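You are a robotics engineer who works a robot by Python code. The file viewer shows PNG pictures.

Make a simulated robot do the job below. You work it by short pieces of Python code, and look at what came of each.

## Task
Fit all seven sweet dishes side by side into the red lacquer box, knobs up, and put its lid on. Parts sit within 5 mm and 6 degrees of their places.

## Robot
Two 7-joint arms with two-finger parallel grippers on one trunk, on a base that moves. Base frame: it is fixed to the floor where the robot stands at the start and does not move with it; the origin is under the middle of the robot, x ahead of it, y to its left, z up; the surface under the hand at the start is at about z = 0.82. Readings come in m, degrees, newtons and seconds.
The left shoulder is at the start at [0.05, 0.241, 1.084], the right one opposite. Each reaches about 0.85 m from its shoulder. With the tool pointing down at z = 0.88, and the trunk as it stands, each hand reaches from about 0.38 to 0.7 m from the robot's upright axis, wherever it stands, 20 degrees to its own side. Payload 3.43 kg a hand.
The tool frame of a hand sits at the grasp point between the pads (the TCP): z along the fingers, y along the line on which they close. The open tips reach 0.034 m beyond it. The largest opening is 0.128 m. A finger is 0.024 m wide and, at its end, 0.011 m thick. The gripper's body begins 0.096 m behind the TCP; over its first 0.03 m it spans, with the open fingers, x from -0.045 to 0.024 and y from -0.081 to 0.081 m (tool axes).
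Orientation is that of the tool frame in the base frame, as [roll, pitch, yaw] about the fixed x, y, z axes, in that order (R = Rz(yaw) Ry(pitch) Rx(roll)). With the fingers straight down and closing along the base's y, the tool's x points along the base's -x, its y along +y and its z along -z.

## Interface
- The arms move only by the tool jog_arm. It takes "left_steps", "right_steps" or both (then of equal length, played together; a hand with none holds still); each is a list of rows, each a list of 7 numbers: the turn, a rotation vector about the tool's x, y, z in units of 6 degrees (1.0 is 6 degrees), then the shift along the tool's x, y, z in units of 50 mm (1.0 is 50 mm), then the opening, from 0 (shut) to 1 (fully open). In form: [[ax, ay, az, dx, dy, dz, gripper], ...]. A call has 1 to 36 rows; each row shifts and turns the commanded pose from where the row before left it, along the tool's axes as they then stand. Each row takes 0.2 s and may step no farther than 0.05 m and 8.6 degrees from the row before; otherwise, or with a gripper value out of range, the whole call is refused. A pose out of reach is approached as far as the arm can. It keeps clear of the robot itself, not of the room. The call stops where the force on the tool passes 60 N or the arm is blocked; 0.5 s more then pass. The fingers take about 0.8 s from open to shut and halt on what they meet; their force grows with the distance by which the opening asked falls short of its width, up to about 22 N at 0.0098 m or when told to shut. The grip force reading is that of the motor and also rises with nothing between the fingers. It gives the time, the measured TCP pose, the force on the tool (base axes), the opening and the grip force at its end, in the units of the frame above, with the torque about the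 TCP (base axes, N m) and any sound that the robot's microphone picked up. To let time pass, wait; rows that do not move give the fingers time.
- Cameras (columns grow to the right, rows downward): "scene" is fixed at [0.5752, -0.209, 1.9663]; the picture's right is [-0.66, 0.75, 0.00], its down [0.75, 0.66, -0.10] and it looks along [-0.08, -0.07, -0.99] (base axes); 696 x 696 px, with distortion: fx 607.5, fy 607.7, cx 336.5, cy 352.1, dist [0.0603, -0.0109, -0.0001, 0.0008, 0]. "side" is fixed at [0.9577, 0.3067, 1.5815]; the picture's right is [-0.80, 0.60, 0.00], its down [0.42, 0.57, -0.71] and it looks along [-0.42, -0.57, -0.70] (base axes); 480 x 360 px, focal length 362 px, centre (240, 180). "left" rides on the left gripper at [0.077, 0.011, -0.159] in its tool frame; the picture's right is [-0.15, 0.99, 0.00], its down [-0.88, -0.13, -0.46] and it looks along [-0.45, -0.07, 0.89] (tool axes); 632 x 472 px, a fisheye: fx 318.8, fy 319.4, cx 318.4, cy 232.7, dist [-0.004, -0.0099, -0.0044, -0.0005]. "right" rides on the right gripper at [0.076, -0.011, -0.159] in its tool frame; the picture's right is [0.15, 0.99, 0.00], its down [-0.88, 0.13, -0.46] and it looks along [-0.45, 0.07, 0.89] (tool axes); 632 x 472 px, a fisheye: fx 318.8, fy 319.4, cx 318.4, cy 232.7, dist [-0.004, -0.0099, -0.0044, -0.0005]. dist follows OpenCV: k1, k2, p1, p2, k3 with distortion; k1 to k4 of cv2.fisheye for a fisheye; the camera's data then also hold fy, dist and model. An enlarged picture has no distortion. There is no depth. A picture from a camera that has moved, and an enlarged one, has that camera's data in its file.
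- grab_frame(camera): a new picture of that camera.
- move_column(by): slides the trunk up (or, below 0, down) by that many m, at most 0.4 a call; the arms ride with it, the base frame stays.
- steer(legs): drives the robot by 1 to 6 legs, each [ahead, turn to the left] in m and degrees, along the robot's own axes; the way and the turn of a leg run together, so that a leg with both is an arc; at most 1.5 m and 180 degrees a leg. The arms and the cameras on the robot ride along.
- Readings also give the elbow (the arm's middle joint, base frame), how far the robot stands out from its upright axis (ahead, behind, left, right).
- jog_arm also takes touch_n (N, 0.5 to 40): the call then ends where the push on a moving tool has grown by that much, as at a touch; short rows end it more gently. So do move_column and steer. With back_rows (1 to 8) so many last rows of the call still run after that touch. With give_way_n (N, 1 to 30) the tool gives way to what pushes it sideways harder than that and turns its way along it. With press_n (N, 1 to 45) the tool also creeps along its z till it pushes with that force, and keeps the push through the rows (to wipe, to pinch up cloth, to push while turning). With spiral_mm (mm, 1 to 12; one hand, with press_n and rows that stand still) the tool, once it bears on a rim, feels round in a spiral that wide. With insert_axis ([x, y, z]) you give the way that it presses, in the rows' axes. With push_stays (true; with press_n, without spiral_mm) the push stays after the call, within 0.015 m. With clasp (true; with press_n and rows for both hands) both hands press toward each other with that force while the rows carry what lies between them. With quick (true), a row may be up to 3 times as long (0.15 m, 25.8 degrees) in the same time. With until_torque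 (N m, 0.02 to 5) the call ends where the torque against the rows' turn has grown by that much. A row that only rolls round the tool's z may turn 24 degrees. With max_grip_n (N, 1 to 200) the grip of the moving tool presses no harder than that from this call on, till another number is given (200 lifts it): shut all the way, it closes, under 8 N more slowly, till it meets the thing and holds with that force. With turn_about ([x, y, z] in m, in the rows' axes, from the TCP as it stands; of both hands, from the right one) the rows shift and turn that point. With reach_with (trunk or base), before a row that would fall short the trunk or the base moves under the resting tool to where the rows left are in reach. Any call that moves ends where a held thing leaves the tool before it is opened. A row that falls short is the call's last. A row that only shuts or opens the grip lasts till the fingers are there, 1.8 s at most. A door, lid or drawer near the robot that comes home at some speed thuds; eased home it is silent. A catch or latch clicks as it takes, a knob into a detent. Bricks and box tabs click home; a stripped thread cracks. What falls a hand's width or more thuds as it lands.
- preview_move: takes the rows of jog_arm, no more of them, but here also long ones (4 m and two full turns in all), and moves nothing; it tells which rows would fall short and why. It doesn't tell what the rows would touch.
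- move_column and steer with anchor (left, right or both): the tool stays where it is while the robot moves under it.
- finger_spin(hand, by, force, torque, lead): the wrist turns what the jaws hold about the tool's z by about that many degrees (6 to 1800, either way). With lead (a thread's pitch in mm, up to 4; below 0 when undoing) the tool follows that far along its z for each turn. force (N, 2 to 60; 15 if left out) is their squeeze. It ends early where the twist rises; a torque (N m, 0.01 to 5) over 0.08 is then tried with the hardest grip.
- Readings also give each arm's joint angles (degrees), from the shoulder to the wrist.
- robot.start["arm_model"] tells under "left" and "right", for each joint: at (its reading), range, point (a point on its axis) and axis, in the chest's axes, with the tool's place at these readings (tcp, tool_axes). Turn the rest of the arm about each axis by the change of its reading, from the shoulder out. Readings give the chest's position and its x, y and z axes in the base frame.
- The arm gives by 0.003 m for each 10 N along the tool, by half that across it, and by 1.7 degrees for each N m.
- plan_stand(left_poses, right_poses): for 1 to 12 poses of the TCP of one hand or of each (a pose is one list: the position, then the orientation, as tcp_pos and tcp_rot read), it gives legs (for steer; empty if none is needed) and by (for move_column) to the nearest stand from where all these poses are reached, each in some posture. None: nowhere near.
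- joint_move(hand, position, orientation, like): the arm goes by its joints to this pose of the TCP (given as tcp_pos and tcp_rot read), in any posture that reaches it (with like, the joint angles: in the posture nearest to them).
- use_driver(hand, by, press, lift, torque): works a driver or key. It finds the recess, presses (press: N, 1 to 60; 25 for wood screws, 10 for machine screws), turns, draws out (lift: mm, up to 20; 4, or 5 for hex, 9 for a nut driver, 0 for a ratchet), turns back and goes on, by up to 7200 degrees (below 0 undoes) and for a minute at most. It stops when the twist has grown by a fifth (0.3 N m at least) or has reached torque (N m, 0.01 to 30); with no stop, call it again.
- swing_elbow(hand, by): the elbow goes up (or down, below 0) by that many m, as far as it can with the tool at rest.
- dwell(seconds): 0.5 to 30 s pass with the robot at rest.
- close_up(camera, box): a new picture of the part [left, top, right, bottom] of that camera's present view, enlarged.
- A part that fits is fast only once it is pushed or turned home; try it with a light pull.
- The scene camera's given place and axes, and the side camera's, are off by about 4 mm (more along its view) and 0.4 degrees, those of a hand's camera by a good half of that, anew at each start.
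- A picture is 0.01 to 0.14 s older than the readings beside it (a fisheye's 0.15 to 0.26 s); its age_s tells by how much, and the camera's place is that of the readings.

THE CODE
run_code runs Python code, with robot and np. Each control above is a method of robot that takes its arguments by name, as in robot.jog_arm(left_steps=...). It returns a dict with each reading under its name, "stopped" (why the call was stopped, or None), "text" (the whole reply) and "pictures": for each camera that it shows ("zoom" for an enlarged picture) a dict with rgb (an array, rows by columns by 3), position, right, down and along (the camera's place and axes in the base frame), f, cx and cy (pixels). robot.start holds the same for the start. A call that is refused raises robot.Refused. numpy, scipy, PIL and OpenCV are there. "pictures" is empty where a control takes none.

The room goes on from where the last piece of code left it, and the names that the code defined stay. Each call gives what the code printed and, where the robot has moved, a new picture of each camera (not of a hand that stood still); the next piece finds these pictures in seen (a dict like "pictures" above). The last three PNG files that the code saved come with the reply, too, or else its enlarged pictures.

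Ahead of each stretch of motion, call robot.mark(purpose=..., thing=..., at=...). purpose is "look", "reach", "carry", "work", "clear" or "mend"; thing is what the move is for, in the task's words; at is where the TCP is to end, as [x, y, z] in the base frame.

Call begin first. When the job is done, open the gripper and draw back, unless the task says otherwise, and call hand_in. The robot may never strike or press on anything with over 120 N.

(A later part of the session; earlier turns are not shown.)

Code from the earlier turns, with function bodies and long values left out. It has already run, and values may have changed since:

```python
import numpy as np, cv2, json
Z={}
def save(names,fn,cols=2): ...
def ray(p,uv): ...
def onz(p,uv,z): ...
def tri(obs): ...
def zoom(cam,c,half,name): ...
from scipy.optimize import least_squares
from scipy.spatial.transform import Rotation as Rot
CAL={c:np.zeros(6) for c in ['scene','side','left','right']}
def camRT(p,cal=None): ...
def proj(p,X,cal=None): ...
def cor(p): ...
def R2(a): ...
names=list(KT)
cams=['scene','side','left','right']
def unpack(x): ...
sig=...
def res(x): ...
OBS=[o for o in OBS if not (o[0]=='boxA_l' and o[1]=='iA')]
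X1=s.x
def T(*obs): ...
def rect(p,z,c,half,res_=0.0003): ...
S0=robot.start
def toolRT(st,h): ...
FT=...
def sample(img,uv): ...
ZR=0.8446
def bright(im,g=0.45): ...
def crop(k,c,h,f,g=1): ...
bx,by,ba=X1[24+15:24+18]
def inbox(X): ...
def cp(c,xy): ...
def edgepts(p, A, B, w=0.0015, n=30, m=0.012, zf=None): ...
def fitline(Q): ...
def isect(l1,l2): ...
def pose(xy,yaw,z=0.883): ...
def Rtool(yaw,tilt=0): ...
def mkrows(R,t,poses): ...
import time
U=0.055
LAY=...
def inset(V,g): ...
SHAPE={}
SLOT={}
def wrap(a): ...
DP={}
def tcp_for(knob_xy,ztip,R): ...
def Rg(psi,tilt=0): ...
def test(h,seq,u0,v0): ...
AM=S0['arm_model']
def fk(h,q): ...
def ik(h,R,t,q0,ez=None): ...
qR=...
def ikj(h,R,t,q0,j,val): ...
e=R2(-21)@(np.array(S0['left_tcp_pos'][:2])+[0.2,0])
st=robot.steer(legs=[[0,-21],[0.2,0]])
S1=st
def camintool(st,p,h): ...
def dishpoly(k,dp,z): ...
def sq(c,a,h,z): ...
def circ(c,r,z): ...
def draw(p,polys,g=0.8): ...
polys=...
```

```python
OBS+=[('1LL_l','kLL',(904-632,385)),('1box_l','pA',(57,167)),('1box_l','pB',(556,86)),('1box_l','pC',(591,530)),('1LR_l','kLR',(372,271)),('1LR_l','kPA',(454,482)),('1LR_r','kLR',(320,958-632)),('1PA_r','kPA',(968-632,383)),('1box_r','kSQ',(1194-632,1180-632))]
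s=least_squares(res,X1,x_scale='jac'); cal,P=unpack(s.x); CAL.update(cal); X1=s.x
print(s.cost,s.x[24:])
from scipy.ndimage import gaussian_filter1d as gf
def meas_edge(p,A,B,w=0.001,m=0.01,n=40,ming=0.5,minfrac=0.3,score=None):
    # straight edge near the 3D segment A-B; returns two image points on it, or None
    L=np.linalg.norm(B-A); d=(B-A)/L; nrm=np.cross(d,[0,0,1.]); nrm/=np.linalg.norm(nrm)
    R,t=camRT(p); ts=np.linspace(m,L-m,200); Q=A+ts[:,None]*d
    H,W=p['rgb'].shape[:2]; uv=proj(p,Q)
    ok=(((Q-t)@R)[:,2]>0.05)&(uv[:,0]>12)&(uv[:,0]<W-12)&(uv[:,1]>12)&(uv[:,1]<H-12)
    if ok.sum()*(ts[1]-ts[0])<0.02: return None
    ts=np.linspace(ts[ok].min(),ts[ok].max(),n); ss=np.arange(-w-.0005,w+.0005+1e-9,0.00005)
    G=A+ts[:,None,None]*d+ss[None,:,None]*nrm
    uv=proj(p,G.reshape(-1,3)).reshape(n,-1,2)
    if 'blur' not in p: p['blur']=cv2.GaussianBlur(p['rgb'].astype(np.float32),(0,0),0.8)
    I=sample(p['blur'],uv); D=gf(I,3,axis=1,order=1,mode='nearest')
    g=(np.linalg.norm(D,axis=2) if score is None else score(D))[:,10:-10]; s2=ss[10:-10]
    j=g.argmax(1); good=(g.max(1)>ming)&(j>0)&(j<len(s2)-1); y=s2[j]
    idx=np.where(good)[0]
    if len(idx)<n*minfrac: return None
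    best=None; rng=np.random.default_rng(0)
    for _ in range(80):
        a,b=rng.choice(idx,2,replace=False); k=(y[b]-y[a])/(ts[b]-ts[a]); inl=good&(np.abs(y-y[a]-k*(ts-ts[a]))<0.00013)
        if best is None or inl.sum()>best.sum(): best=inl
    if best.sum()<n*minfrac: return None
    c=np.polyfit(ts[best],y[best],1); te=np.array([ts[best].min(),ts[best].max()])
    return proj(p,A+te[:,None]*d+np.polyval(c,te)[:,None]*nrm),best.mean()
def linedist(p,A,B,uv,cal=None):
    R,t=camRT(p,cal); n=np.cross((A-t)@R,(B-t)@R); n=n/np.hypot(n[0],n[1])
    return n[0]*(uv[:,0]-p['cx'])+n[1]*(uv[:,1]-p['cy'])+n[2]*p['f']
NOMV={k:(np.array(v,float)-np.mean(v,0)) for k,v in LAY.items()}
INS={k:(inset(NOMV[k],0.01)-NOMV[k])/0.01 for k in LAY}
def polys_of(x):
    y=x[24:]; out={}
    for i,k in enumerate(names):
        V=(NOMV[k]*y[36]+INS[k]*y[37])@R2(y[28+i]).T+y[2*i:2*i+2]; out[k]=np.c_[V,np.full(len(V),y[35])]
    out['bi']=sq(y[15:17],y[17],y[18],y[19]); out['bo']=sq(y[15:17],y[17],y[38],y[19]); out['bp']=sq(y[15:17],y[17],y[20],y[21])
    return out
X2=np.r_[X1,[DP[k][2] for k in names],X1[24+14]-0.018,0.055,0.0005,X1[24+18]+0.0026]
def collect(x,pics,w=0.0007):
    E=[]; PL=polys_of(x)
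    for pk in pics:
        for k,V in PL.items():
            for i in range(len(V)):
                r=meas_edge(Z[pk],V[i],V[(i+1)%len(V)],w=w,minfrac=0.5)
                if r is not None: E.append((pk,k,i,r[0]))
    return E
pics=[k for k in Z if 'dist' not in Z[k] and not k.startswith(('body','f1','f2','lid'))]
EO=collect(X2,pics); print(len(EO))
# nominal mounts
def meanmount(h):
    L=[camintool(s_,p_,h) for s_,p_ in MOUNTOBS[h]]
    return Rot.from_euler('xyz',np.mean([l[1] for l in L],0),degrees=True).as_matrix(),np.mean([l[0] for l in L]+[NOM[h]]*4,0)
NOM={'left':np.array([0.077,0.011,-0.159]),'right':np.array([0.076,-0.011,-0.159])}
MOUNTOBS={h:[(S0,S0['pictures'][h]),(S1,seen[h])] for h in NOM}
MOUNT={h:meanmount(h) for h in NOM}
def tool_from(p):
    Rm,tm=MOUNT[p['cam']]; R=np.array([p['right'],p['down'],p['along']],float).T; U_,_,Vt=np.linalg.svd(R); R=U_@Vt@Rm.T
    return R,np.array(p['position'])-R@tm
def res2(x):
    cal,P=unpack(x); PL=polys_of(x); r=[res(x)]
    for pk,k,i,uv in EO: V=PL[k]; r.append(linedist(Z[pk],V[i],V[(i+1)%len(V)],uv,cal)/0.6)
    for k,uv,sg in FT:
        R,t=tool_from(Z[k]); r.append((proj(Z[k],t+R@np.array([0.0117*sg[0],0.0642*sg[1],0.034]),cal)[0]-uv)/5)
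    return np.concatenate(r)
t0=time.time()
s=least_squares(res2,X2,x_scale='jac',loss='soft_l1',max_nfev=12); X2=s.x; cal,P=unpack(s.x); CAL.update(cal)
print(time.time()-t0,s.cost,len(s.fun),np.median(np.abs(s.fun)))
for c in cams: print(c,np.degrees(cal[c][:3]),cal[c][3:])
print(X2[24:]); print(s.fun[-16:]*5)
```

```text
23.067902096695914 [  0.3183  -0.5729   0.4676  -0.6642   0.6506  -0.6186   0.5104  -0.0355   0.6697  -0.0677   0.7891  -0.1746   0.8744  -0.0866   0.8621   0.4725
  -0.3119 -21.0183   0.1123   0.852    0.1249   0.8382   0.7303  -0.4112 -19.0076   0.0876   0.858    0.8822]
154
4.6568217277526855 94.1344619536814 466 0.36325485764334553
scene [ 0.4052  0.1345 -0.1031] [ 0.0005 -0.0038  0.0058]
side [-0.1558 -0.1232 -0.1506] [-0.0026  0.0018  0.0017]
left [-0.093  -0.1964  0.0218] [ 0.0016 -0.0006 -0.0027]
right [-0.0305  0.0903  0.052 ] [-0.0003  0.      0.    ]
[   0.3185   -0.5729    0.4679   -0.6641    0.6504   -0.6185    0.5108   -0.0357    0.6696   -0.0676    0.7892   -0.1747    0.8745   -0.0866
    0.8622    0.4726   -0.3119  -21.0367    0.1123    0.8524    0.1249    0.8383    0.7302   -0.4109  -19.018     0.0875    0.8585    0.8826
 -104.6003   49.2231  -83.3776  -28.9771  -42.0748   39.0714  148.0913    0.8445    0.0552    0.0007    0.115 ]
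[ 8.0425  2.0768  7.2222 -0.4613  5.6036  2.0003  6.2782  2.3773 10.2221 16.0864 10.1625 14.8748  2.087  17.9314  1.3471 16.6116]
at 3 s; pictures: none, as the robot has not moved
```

```python
def res2(x):
    cal,P=unpack(x); PL=polys_of(x); r=[res(x)]
    for pk,k,i,uv in EO: V=PL[k]; r.append(linedist(Z[pk],V[i],V[(i+1)%len(V)],uv,cal)/0.6)
    return np.concatenate(r)
def runBA():
    global X2,P,bx,by,ba,ZR,ZK,U
    s=least_squares(res2,X2,x_scale='jac',loss='soft_l1',max_nfev=30); X2=s.x; cal,P=unpack(s.x); CAL.update(cal)
    print(s.cost,len(s.fun),np.median(np.abs(s.fun)))
    for c in cams: print(c,np.degrees(cal[c][:3]),cal[c][3:])
    print(X2[24:]); y=X2[24:]
    bx,by,ba=y[15:18]; ZR=y[35]; ZK=y[14]; U=y[36]
    for i,k in enumerate(names):
        DP[k]=np.r_[y[2*i:2*i+2],y[28+i]]; SHAPE[k]=NOMV[k]*U+INS[k]*y[37]; SLOT[k]=(np.mean(LAY[k],0)-2)*U
    for h in NOM:
        def f(b):
            r=[]
            for k,uv,sg in FT:
                if Z[k]['cam']==h:
                    R,t=tool_from(Z[k]); r+=list(proj(Z[k],t+R@(b+np.array([0.0117*sg[0],0.0642*sg[1],0.034])))[0]-uv)
            return r
        s_=least_squares(f,np.zeros(3),x_scale=0.001); BIAS[h]=s_.x; print(h,'bias',s_.x,np.round(s_.fun,1))
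BIAS={}
runBA()
def true_tool(p):
    R,t=tool_from(p); return R,t+R@BIAS[p['cam']]
HEAD=-21.0
def G(psi,tilt=0): return Rg(psi+HEAD,tilt)
from scipy.interpolate import BSpline
def path(R0,pts,R1,g0,g1,v=0.04,w=8.0,yaw=None,rwin=(0,1),gwin=(0,0.8),nmin=3):
    # smooth curve with the given control points; eased; the turn runs within rwin of the way
    pts=np.array(pts,float); k=min(2,len(pts)-1); kn=np.r_[[0]*k,np.linspace(0,1,len(pts)-k+1),[1]*k]
    C=BSpline(kn,pts,k)(np.linspace(0,1,600)); S=np.r_[0,np.cumsum(np.linalg.norm(np.diff(C,axis=0),axis=1))]; f=S/S[-1]
    a=np.clip((f-rwin[0])/(rwin[1]-rwin[0]),0,1); a=0.6*a+0.4*(3*a*a-2*a**3)
    Ry=Rot.from_euler('z',yaw or 0,degrees=True).as_matrix(); rv=Rot.from_matrix((Ry@R0).T@R1).as_rotvec()
    ang=np.hypot(yaw or 0,np.degrees(np.linalg.norm(rv)))
    cost=np.r_[0,np.cumsum(np.maximum(np.diff(S)/v,np.diff(a)*ang/w))]
    n=max(nmin,int(np.ceil(cost[-1]+1.5)))
    wt=np.ones(n); wt[[0,-1]]=0.4
    if n>4: wt[[1,-2]]=0.85
    c=np.cumsum(wt)/wt.sum()*cost[-1]; out=[]
    for ci in c:
        ai=np.interp(ci,cost,a); fi=np.interp(ci,cost,f)
        out.append((Rot.from_euler('z',(yaw or 0)*ai,degrees=True).as_matrix()@R0@Rot.from_rotvec(rv*ai).as_matrix(),np.array([np.interp(ci,cost,C[:,j]) for j in range(3)]),g0+(g1-g0)*np.clip((fi-gwin[0])/(gwin[1]-gwin[0]),0,1)))
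    return out
def look(h):
    p=robot.grab_frame(camera=h)['pictures'][h]; p['cam']=h; return p
def now(h): return true_tool(look(h))
def brief(st,h):
    print('t',st['time'],'stopped',st['stopped'],{k.replace(h+'_',''):v for k,v in st.items() if k.startswith(h)},'chest',st['chest position'],[ (k,st[k]) for k in st if 'sound' in k or 'heard' in k])
GO=0.032/0.128
R,t=now('left'); Rg_=G(-20); tg=tcp_for(DP['LL'][:2],ZK+0.02,Rg_)
PP=path(R,[t,tg+[0,0,0.08],tg],Rg_,1,GO); rows=mkrows(R,t,PP); print(len(rows),robot.preview_move(left_steps=rows)['text'])
```

```text
72.72908335281731 450 0.3378164705410842
scene [ 0.4641  0.217  -0.1608] [-0.0013 -0.0026  0.0052]
side [-0.1087 -0.1347 -0.2009] [-0.0026  0.0023  0.0017]
left [-0.0897 -0.1158 -0.0269] [ 0.0008 -0.0004 -0.0034]
right [-0.0966  0.1323  0.0119] [-0.0008  0.     -0.0003]
[   0.3189   -0.5732    0.4684   -0.6643    0.6509   -0.6184    0.5108   -0.0358    0.6696   -0.0676    0.7892   -0.1746    0.8745   -0.0864
    0.8626    0.4728   -0.312   -20.9824    0.1124    0.8529    0.1249    0.8388    0.7305   -0.4108  -18.9612    0.0875    0.8589    0.883
 -104.5541   49.2627  -83.2937  -28.929   -42.0294   39.1169  148.1661    0.8449    0.0553    0.0007    0.115 ]
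left bias [ 0.0024 -0.0008 -0.0014] [-0.3 -1.3  0.3 -0.3  0.5  0.3 -0.5  1.3]
right bias [ 0.     -0.0011 -0.0006] [ 0.4 -0.1 -0.2 -2.3 -0.4  0.9  0.2  1.5]
9 every row is in reach
at 3 s; pictures: scene, side
```

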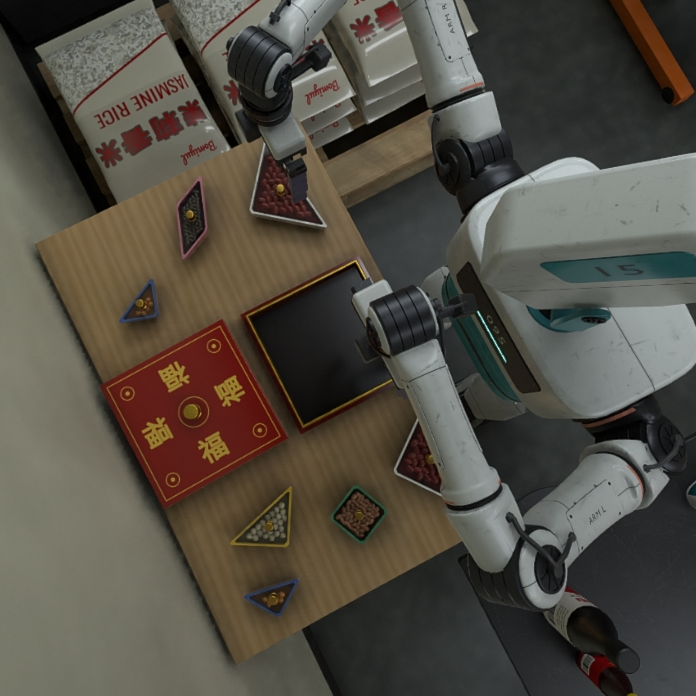

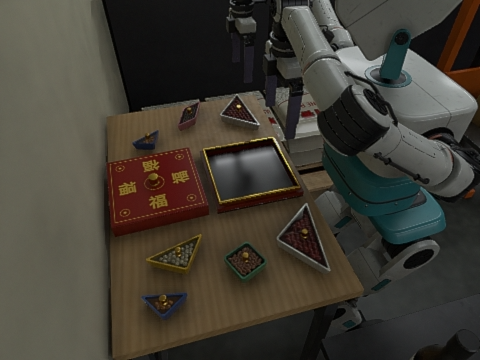

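```python
robot.mark(purpose='reach',thing='large white triangular sweet dish (left)',at=tg.tolist())
st=robot.jog_arm(left_steps=rows); brief(st,'left')
CMD={'left':(PP[-1][0],PP[-1][1])}
def chk(h,st):
    p=look(h); MOUNTOBS[h].append((st,p)); R,t=true_tool(p)
    print('true',t,'err mm',(t-CMD[h][1])*1000,'rot err',Rot.from_matrix(R@CMD[h][0].T).as_rotvec(degrees=True),'mount',camintool(st,p,h)); return p
p=chk('left',st)
def zoomat(cam,X,half,name,p=None):
    p=p or (look(cam) if cam in NOM else Z['0'+cam]); return zoom(cam,proj(p,np.array(X))[0],half,name)
zoomat('left',P['kLL'],45,'2k_l',p); zoomat('left',P['kLL'],170,'2LL_l',p)
def allpolys(): return [dishpoly(k,DP[k],DZ.get(k,0)+ZR) for k in DP]+[circ(DP[k],0.007,DZ.get(k,0)+ZK) for k in DP]+[polys_of(X2)[k] for k in ('bi','bp')]
DZ={}
save([draw(Z[k],allpolys()) for k in ['2k_l','2LL_l']],'a.png')
```

```text
t 5.2 stopped None {'tcp_pos': [0.5144, -0.0355, 0.9142], 'tcp_rot': [179.8, 0.0, 138.8], 'ft_force': [-0.1, 0.2, -0.1], 'ft_torque': [0.0, 0.0, 0.0], 'gripper_width': 0.0315, 'finger_force': 0.0, 'joint angles': [100.3, 45.7, -85.1, 135.6, -76.2, 93.6, -109.5], 'elbow': [0.6039, 0.2494, 1.1302], "left joints allow a turn about the tool's z of": [60.0, -310.0]} chest [0.1869, -0.0691, 1.0838] []
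true [ 0.5111 -0.036   0.9157] err mm [ 0.3019 -0.2229 -0.8855] rot err [ 0.1536 -0.1334 -0.1696] mount (array([ 0.0769,  0.0093, -0.1596]), array([-27.0745,  -0.0103,  98.4169]))
at 5 s; pictures: scene, left, side, a.png
```

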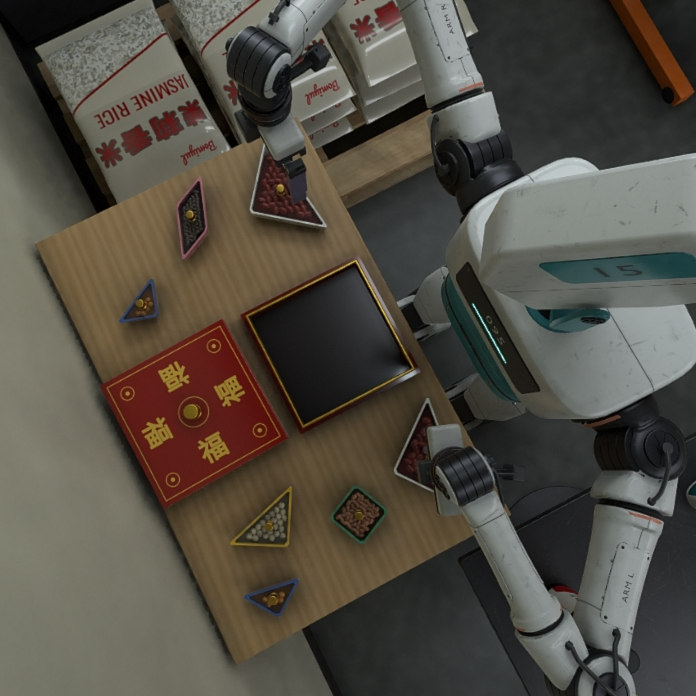

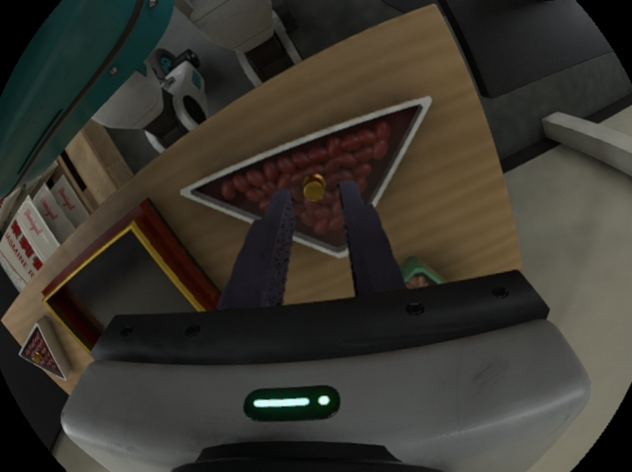

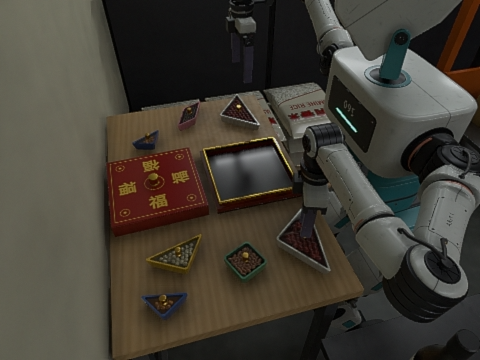

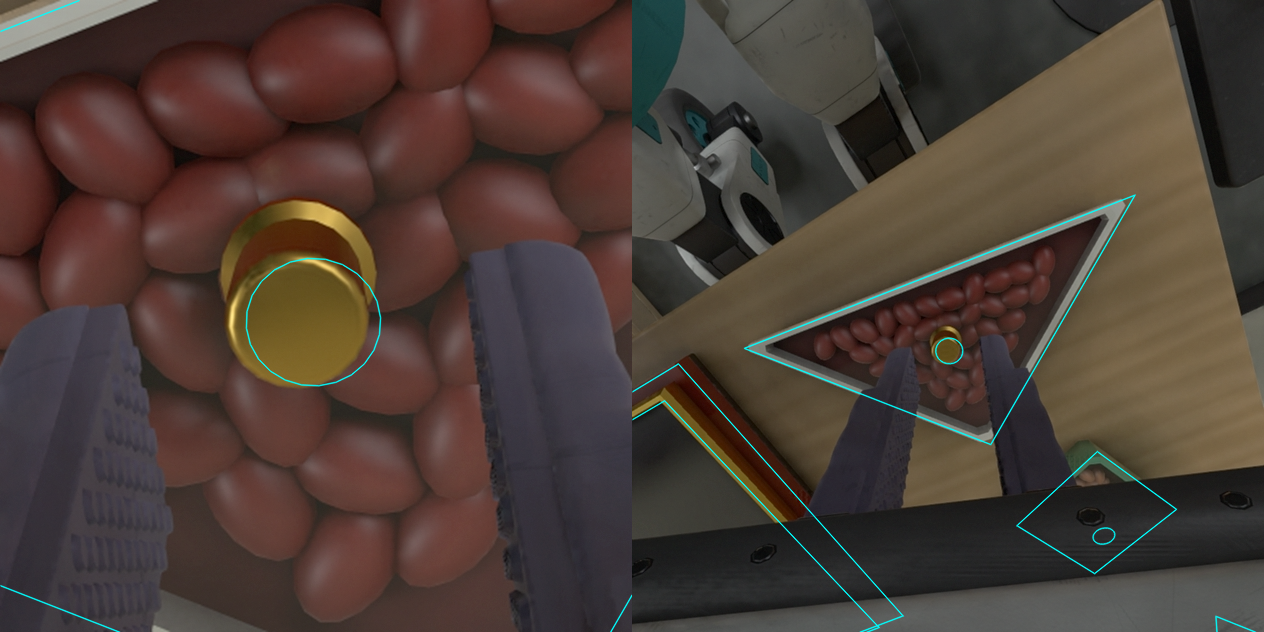

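```python
zoom('left',(235,200),60,'2a_l'); zoom('left',(390,140),60,'2b_l'); zoom('left',(130,260),75,'2c_l')
OBS+=[('2k_l','kLL',(300,320)),('2LL_l','pB',(677-632,363))]
runBA()
EO=EO+collect(X2,['2a_l','2b_l','2c_l','2LL_l'],w=0.001)
runBA()
save([draw(Z[k],allpolys()) for k in ['2k_l','2a_l','2b_l','2c_l']],'a.png')
```

```text
74.74233477224688 454 0.3439282129900884
scene [ 0.4643  0.2215 -0.2762] [ 0.0003 -0.0033  0.006 ]
side [-0.1092 -0.2112 -0.2839] [0.0007 0.0014 0.0028]
left [-0.0182 -0.0907 -0.1176] [ 0.0007 -0.0011 -0.0044]
right [-0.0909  0.1816 -0.0894] [-0.0001 -0.0004 -0.0011]
[   0.3181   -0.5722    0.4676   -0.6628    0.6497   -0.6166    0.5086   -0.0352    0.6673   -0.0667    0.7869   -0.1732    0.8719   -0.085
    0.8636    0.4712   -0.3111  -20.8686    0.1122    0.8539    0.1247    0.8399    0.7287   -0.4092  -18.8469    0.0873    0.8599    0.884
 -104.4378   49.3769  -83.1773  -28.8158  -41.9156   39.2301  148.2799    0.8459    0.0552    0.0007    0.1148]
left bias [ 0.0037 -0.0006 -0.0018] [-0.2 -2.4 -0.  -1.1  0.7  1.2 -0.5  2.2]
right bias [ 0.001  -0.0004 -0.0011] [ 0.7 -1.3 -0.3 -3.4 -0.4  2.1 -0.1  2.5]
101.72811522347304 474 0.3522638930279982
scene [ 0.4592  0.2252 -0.332 ] [ 0.001  -0.0035  0.0059]
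side [-0.1134 -0.2504 -0.3203] [0.0022 0.001  0.0028]
left [-0.0545 -0.0603 -0.1979] [ 0.0007 -0.0019 -0.0048]
right [-0.0895  0.2101 -0.1421] [ 0.0003 -0.0005 -0.0015]
[   0.3179   -0.5716    0.4674   -0.662     0.6494   -0.6157    0.5078   -0.0347    0.6665   -0.0661    0.7861   -0.1724    0.8709   -0.0842
    0.8642    0.4707   -0.3105  -20.8104    0.1121    0.8545    0.1247    0.8405    0.7282   -0.4083  -18.7926    0.0873    0.8605    0.8846
 -104.3791   49.4239  -83.1247  -28.7992  -41.8647   39.2832  148.332     0.8466    0.0553    0.0008    0.1148]
left bias [ 0.0045 -0.0004 -0.0019] [-0.2 -3.3 -0.3 -1.9  1.   2.1 -0.6  3.1]
right bias [ 0.0012  0.0001 -0.0015] [ 0.9 -1.8 -0.3 -3.9 -0.4  2.7 -0.3  3. ]
at 5 s; pictures: a.png
```

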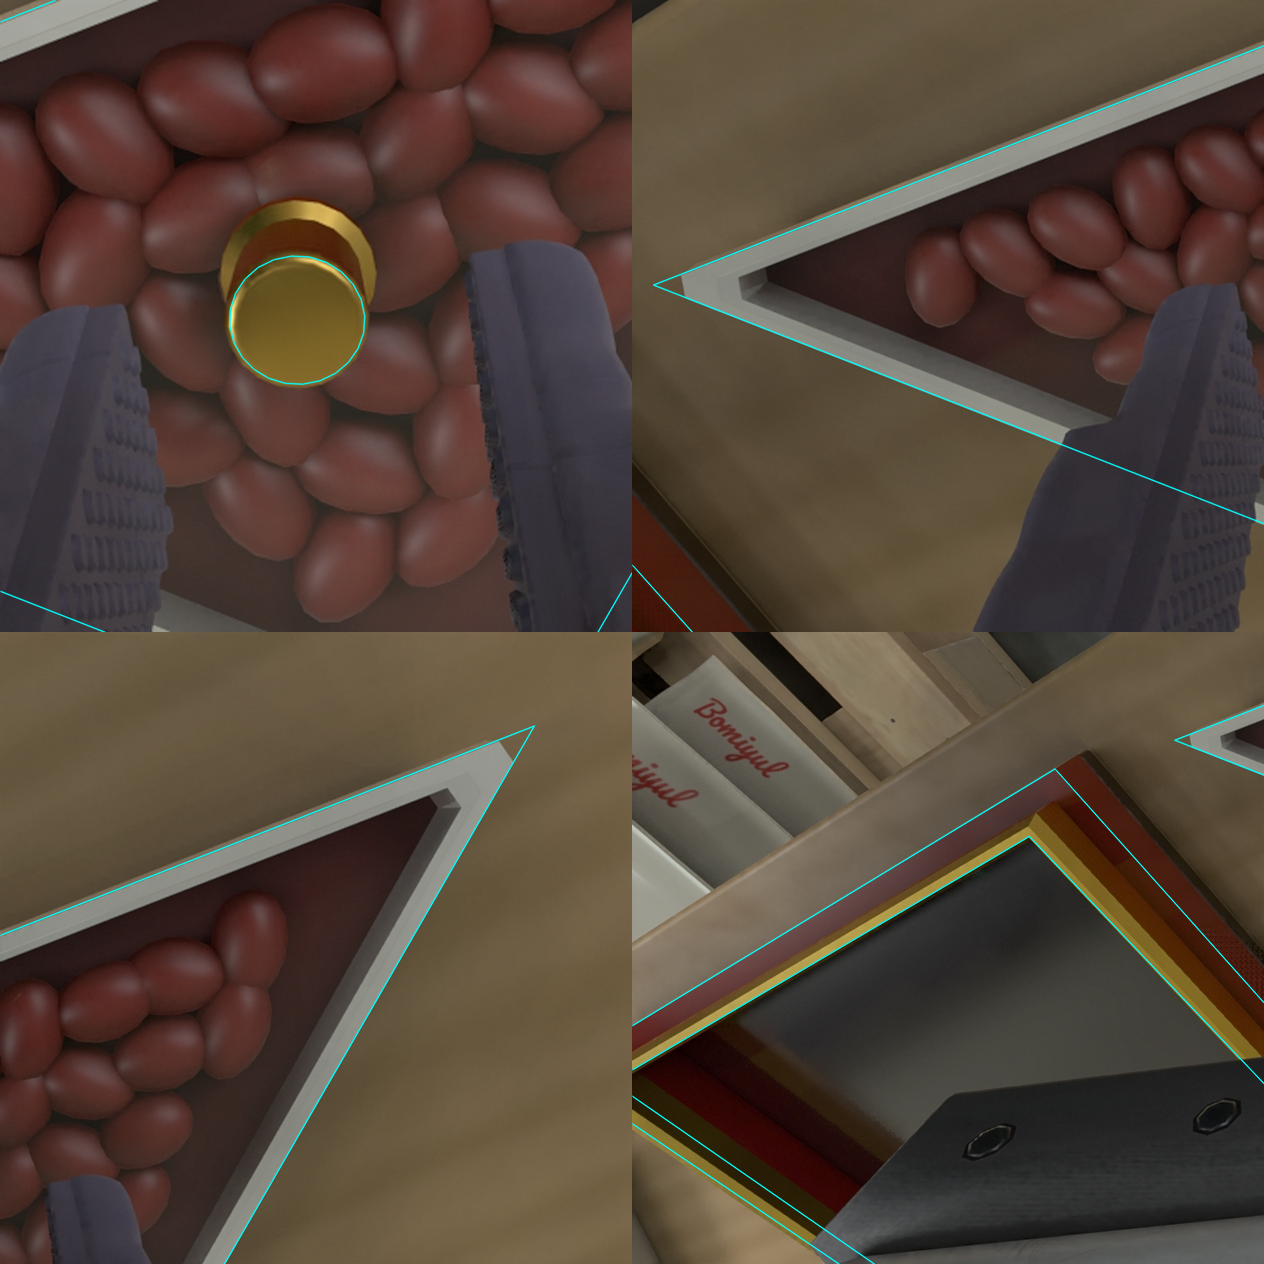

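```python
def skey(p): return (p['cam'],)+tuple(np.round(p['position'],4))
def camRT(p,cal=None):
    cal=cal or CAL; c=cal[p['cam']]
    if '_R' not in p:
        U_,_,Vt=np.linalg.svd(np.array([p['right'],p['down'],p['along']],float).T); p['_R']=U_@Vt; p['_k']=skey(p)
    R=p['_R']
    if not p.get('nostop') and p['_k'] in cal: c=c+cal[p['_k']]
    return R@Rot.from_rotvec(c[:3]).as_matrix(), np.array(p['position'])+R@c[3:]
SSIG=np.r_[[np.radians(0.1)]*3,[0.0008]*3]
STOPS=[]
def addstops():
    global X2
    for k in set([o[0] for o in OBS]+[e[0] for e in EO]):
        if Z[k]['cam'] in NOM and skey(Z[k]) not in STOPS: STOPS.append(skey(Z[k])); X2=np.r_[X2,CAL.get(skey(Z[k]),np.zeros(6))]
def calof(x):
    cal,P=unpack(x)
    for i,k in enumerate(STOPS): cal[k]=x[63+6*i:69+6*i]
    return cal,P
FTP={k:dict(Z[k],nostop=True) for k,_,_ in FT}
def res2(x):
    cal,P=calof(x); PL=polys_of(x); r=[]
    for pic,pt,uv in OBS: r.append((proj(Z[pic],P[pt],cal)[0]-uv)/1.0)
    for c in cams: r.append(cal[c]/sig[c])
    for k in STOPS: r.append(cal[k]/SSIG)
    for pk,k,i,uv in EO: V=PL[k]; r.append(linedist(Z[pk],V[i],V[(i+1)%len(V)],uv,cal)/0.6)
    for k,uv,sg in FT:
        R,t=tool_from(Z[k]); r.append((proj(FTP[k],t+R@np.array([0.0117*sg[0],0.0642*sg[1],0.034]),cal)[0]-uv)/3)
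    return np.concatenate(r)
def runBA():
    global X2,P,bx,by,ba,ZR,ZK,U
    addstops()
    s=least_squares(res2,X2,x_scale='jac',loss='soft_l1',max_nfev=30); X2=s.x; cal,P=calof(s.x); CAL.update(cal)
    print(s.cost,len(s.fun),np.median(np.abs(s.fun)),s.fun[-16:]*3)
    for c in cal: print(c,np.degrees(cal[c][:3]),cal[c][3:])
    print(X2[24:63]); y=X2[24:]
    bx,by,ba=y[15:18]; ZR=y[35]; ZK=y[14]; U=y[36]
    for i,k in enumerate(names):
        if k not in DZ: DP[k]=np.r_[y[2*i:2*i+2],y[28+i]]
        SHAPE[k]=NOMV[k]*U+INS[k]*y[37]; SLOT[k]=(np.mean(LAY[k],0)-2)*U
def true_tool(p):
    R,t=tool_from(p); R0,t0=camRT(dict(p,nostop=True)); R1,t1=camRT(p); D=R1@R0.T
    return D@R,t1+D@(t-t0)
runBA()
R,t=true_tool(p); print('tool',t,'knob top in tool',R.T@(P['kLL']-t))
def fingers(R,t,w):
    return [np.array([t+R@np.array([a*0.0117,s_*w/2,z_]) for a,z_ in [(-1,0),(-1,0.034),(1,0.034),(1,0)]]) for s_ in (-1,1)]
zoomat('side',P['kLL']+[0,0,0.01],24,'t_s')
save([cv2.resize(draw(Z['t_s'],allpolys()+fingers(R,t,0.0315)),None,fx=1.5,fy=1.5),draw(Z['2k_l'],allpolys()+fingers(R,t,0.0319))],'a.png')
```

```text
83.43516979316576 520 0.2651806748483836 [ 0.2636  0.5038  0.0636 -1.7742 -0.2373 -0.0375  0.702   0.6376  0.103  -0.0123  0.9319  0.8852 -0.1001 -0.2047 -0.5868  0.7506]
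scene [ 0.4831  0.1439 -0.0709] [-0.0002 -0.0017  0.0077]
side [-0.1059 -0.0887 -0.1373] [-0.0038  0.0025  0.0038]
left [-0.0263 -0.1698  0.0564] [ 0.0021  0.0012 -0.0012]
right [-0.1029  0.0511  0.0772] [ 0.0006 -0.0001  0.0003]
('left', np.float64(0.2235), np.float64(-0.0407), np.float64(1.2495)) [-0.0052 -0.0859 -0.0332] [-0.0006 -0.0002  0.0004]
('right', np.float64(0.2427), np.float64(-0.5394), np.float64(1.1983)) [ 0.0132 -0.023  -0.0022] [-0.     -0.0001 -0.0009]
('left', np.float64(0.4623), np.float64(0.0217), np.float64(1.0738)) [ 0.0741  0.0812 -0.0148] [ 0.0004 -0.0002 -0.0002]
('left', np.float64(0.3791), np.float64(-0.1901), np.float64(1.2496)) [-0.0071 -0.0358  0.0754] [ 0.0001 -0.0003 -0.0008]
('right', np.float64(0.22), np.float64(-0.4166), np.float64(1.1988)) [-0.0466 -0.0001 -0.0051] [-0.0004  0.0004  0.001 ]
[   0.3195   -0.5723    0.4682   -0.6636    0.6507   -0.6179    0.5116   -0.0363    0.6701   -0.0683    0.7893   -0.1752    0.8744   -0.0873
    0.8626    0.4734   -0.3118  -21.0655    0.1121    0.853     0.1246    0.839     0.7303   -0.4107  -19.0411    0.0873    0.859     0.8831
 -104.6483   49.1933  -83.3857  -29.0496  -42.1128   39.0356  148.0896    0.845     0.0552    0.0007    0.1147]
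tool [ 0.5137 -0.0362  0.9143] knob top in tool [ 0.0014 -0.0017  0.0518]
at 5 s; pictures: a.png
```

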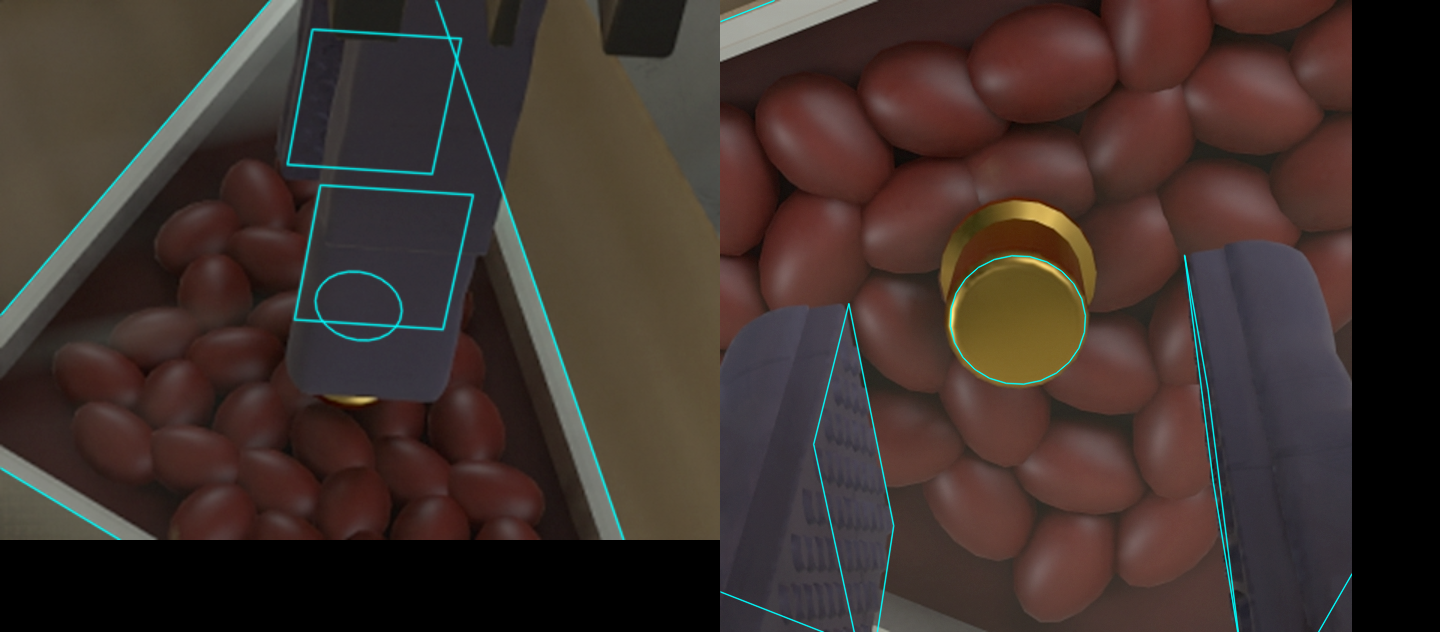

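```python
p2=look('left'); print(p2['position'],p['position'],p2['along'],p['along'],p2['age_s'])
c=proj(p,P['kLL'])[0]
zoom('left',c,45,'3k_l'); zoom('left',(235,200),60,'3a_l'); zoom('left',(390,140),60,'3b_l'); zoom('left',(130,260),75,'3c_l')
save([draw(Z[k],allpolys()) for k in ['3k_l','3a_l','3b_l','3c_l']],'a.png')
zoomat('side',P['kLL']+[0,0,0.05],40,'t_s'); zoomat('scene',P['kLL']+[0,0,0.05],58,'t')
save([cv2.resize(bright(Z['t_s']['rgb'],.6),None,fx=2,fy=2),draw(Z['t'],allpolys()+fingers(R,t,0.0315))],'b.png')
```

```text
[0.4623 0.0217 1.0738] [0.4623 0.0217 1.0738] [ 0.2968 -0.3445 -0.8907] [ 0.2968 -0.3445 -0.8907] 0.224
at 5 s; pictures: a.png, b.png
```

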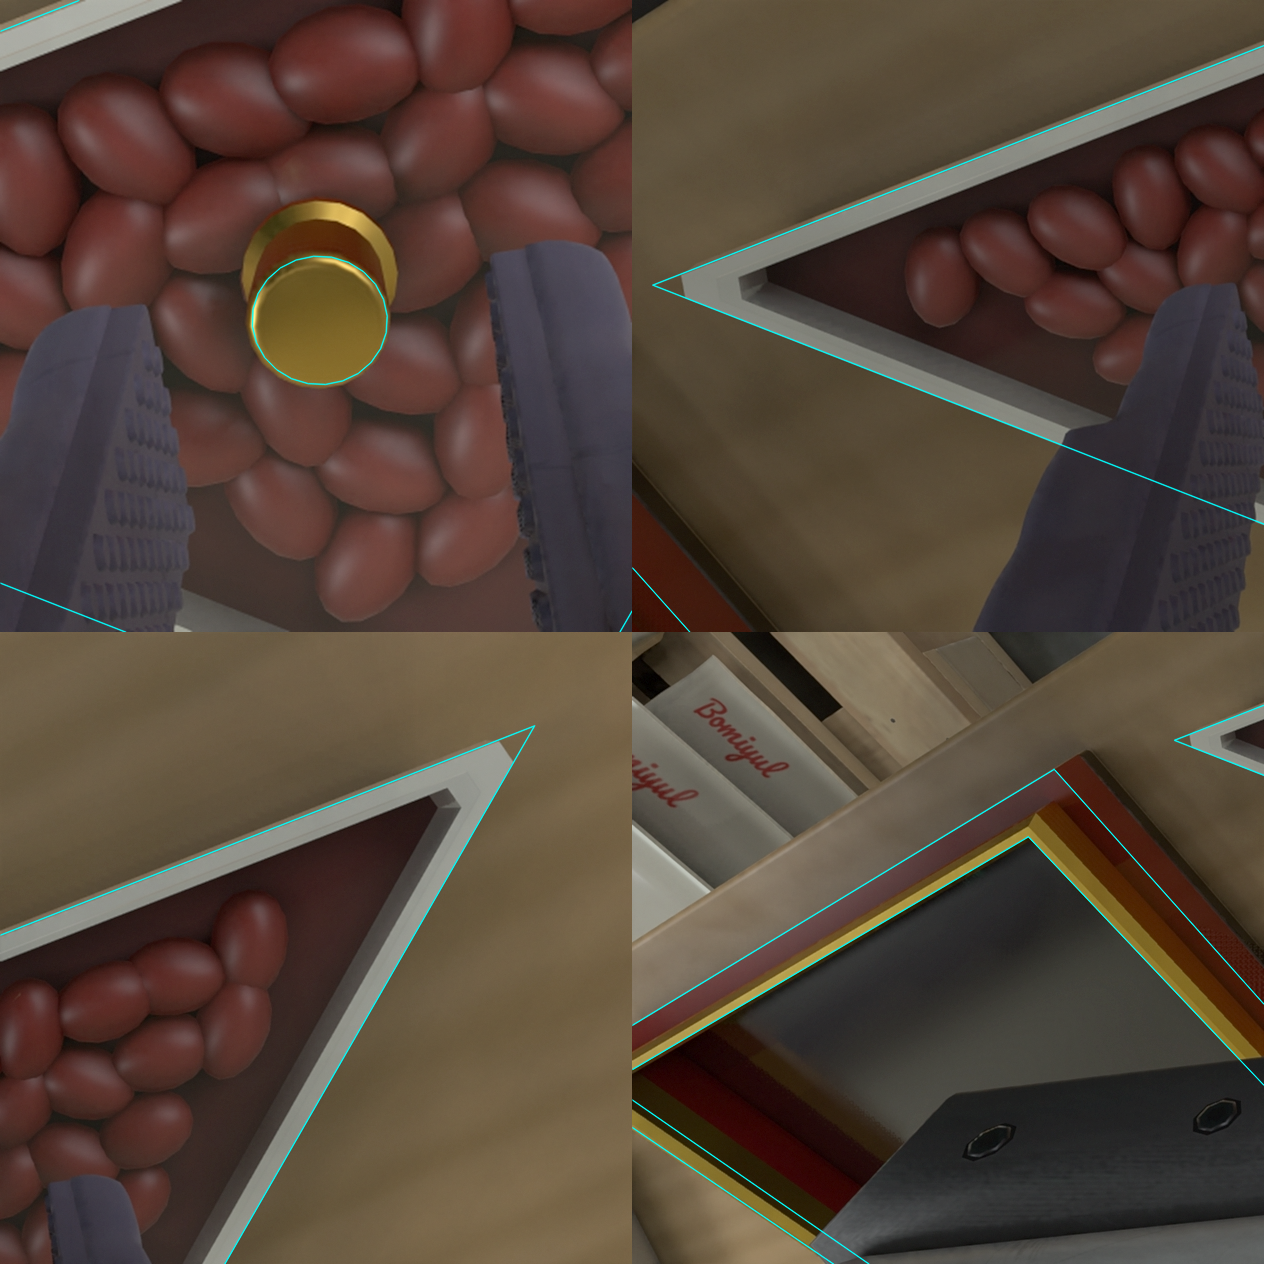

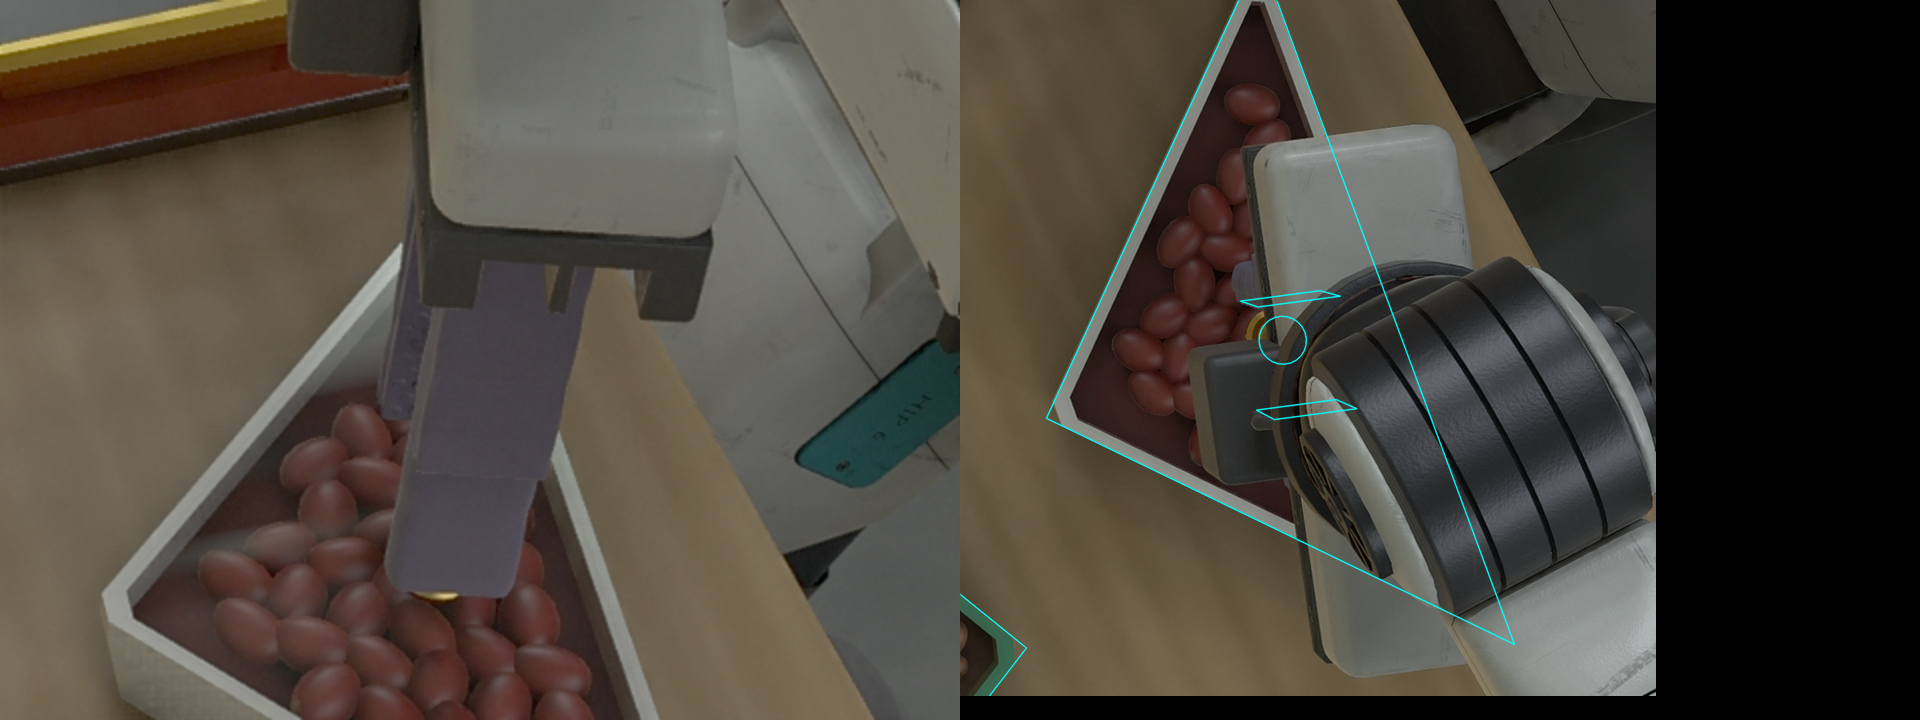

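```python
R,t=true_tool(p)
X,r=T(('3k_l',(194,526)),('t_s',(383/2,417/2))); print('tip corner in tool',R.T@(X-t),r)
TIP=np.array([-0.001,0,0.0368])
def tcp_for(xy,ztip,R): return np.r_[xy[:2],ztip]-R@TIP
def run(h,R,t,PP,extra=(),**kw):
    rows=mkrows(R,t,PP)+[list(e) for e in extra]
    st=robot.jog_arm(**{h+'_steps':rows},**kw); CMD[h]=(PP[-1][0],PP[-1][1]); brief(st,h)
    ex=[l for l in st['text'].split('\n') if not l.startswith(('left','right','time','trunk','robot','stands','chest'))]
    if ex: print(ex)
    return st
Rg_=G(-20); tg=tcp_for(DP['LL'],ZR+0.004,Rg_)
robot.mark(purpose='reach',thing='large white triangular sweet dish (left)',at=tg.tolist())
PP=path(R,[t,np.r_[tg[:2],(t[2]+tg[2])/2],tg],Rg_,GO,GO,v=0.012)
st=run('left',R,t,PP,extra=[[0,0,0,0,0,0,0]])
p=chk('left',st)
zoomat('left',P['kLL'],45,'4k_l',p); zoom('left',(225,225),65,'4a_l'); zoom('left',(400,160),65,'4b_l'); zoomat('side',P['kLL'],30,'t_s')
save([draw(Z[k],allpolys()) for k in ['4k_l','4a_l','4b_l','t_s']],'a.png')
```

```text
tip corner in tool [-0.0123 -0.016   0.0367] [0.0007 0.0007]
t 7.0 stopped None {'tcp_pos': [0.5114, -0.0354, 0.887], 'tcp_rot': [-179.8, -0.2, 139.0], 'ft_force': [0.8, 0.5, -0.1], 'ft_torque': [0.04, -0.05, -0.01], 'gripper_width': 0.0142, 'finger_force': 22.0, 'joint angles': [96.7, 46.1, -87.6, 137.0, -81.4, 91.4, -109.0], 'elbow': [0.6057, 0.2533, 1.1148], "left joints allow a turn about the tool's z of": [60.0, -280.0]} chest [0.187, -0.0692, 1.0837] []
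true [ 0.5122 -0.0361  0.8875] err mm [ 1.3131 -0.4219  1.6771] rot err [-0.0935  0.1242 -0.0805] mount (array([ 0.0765,  0.0111, -0.1597]), array([-27.234 ,   0.0587,  98.5284]))
at 7 s; pictures: scene, left, side, a.png
```

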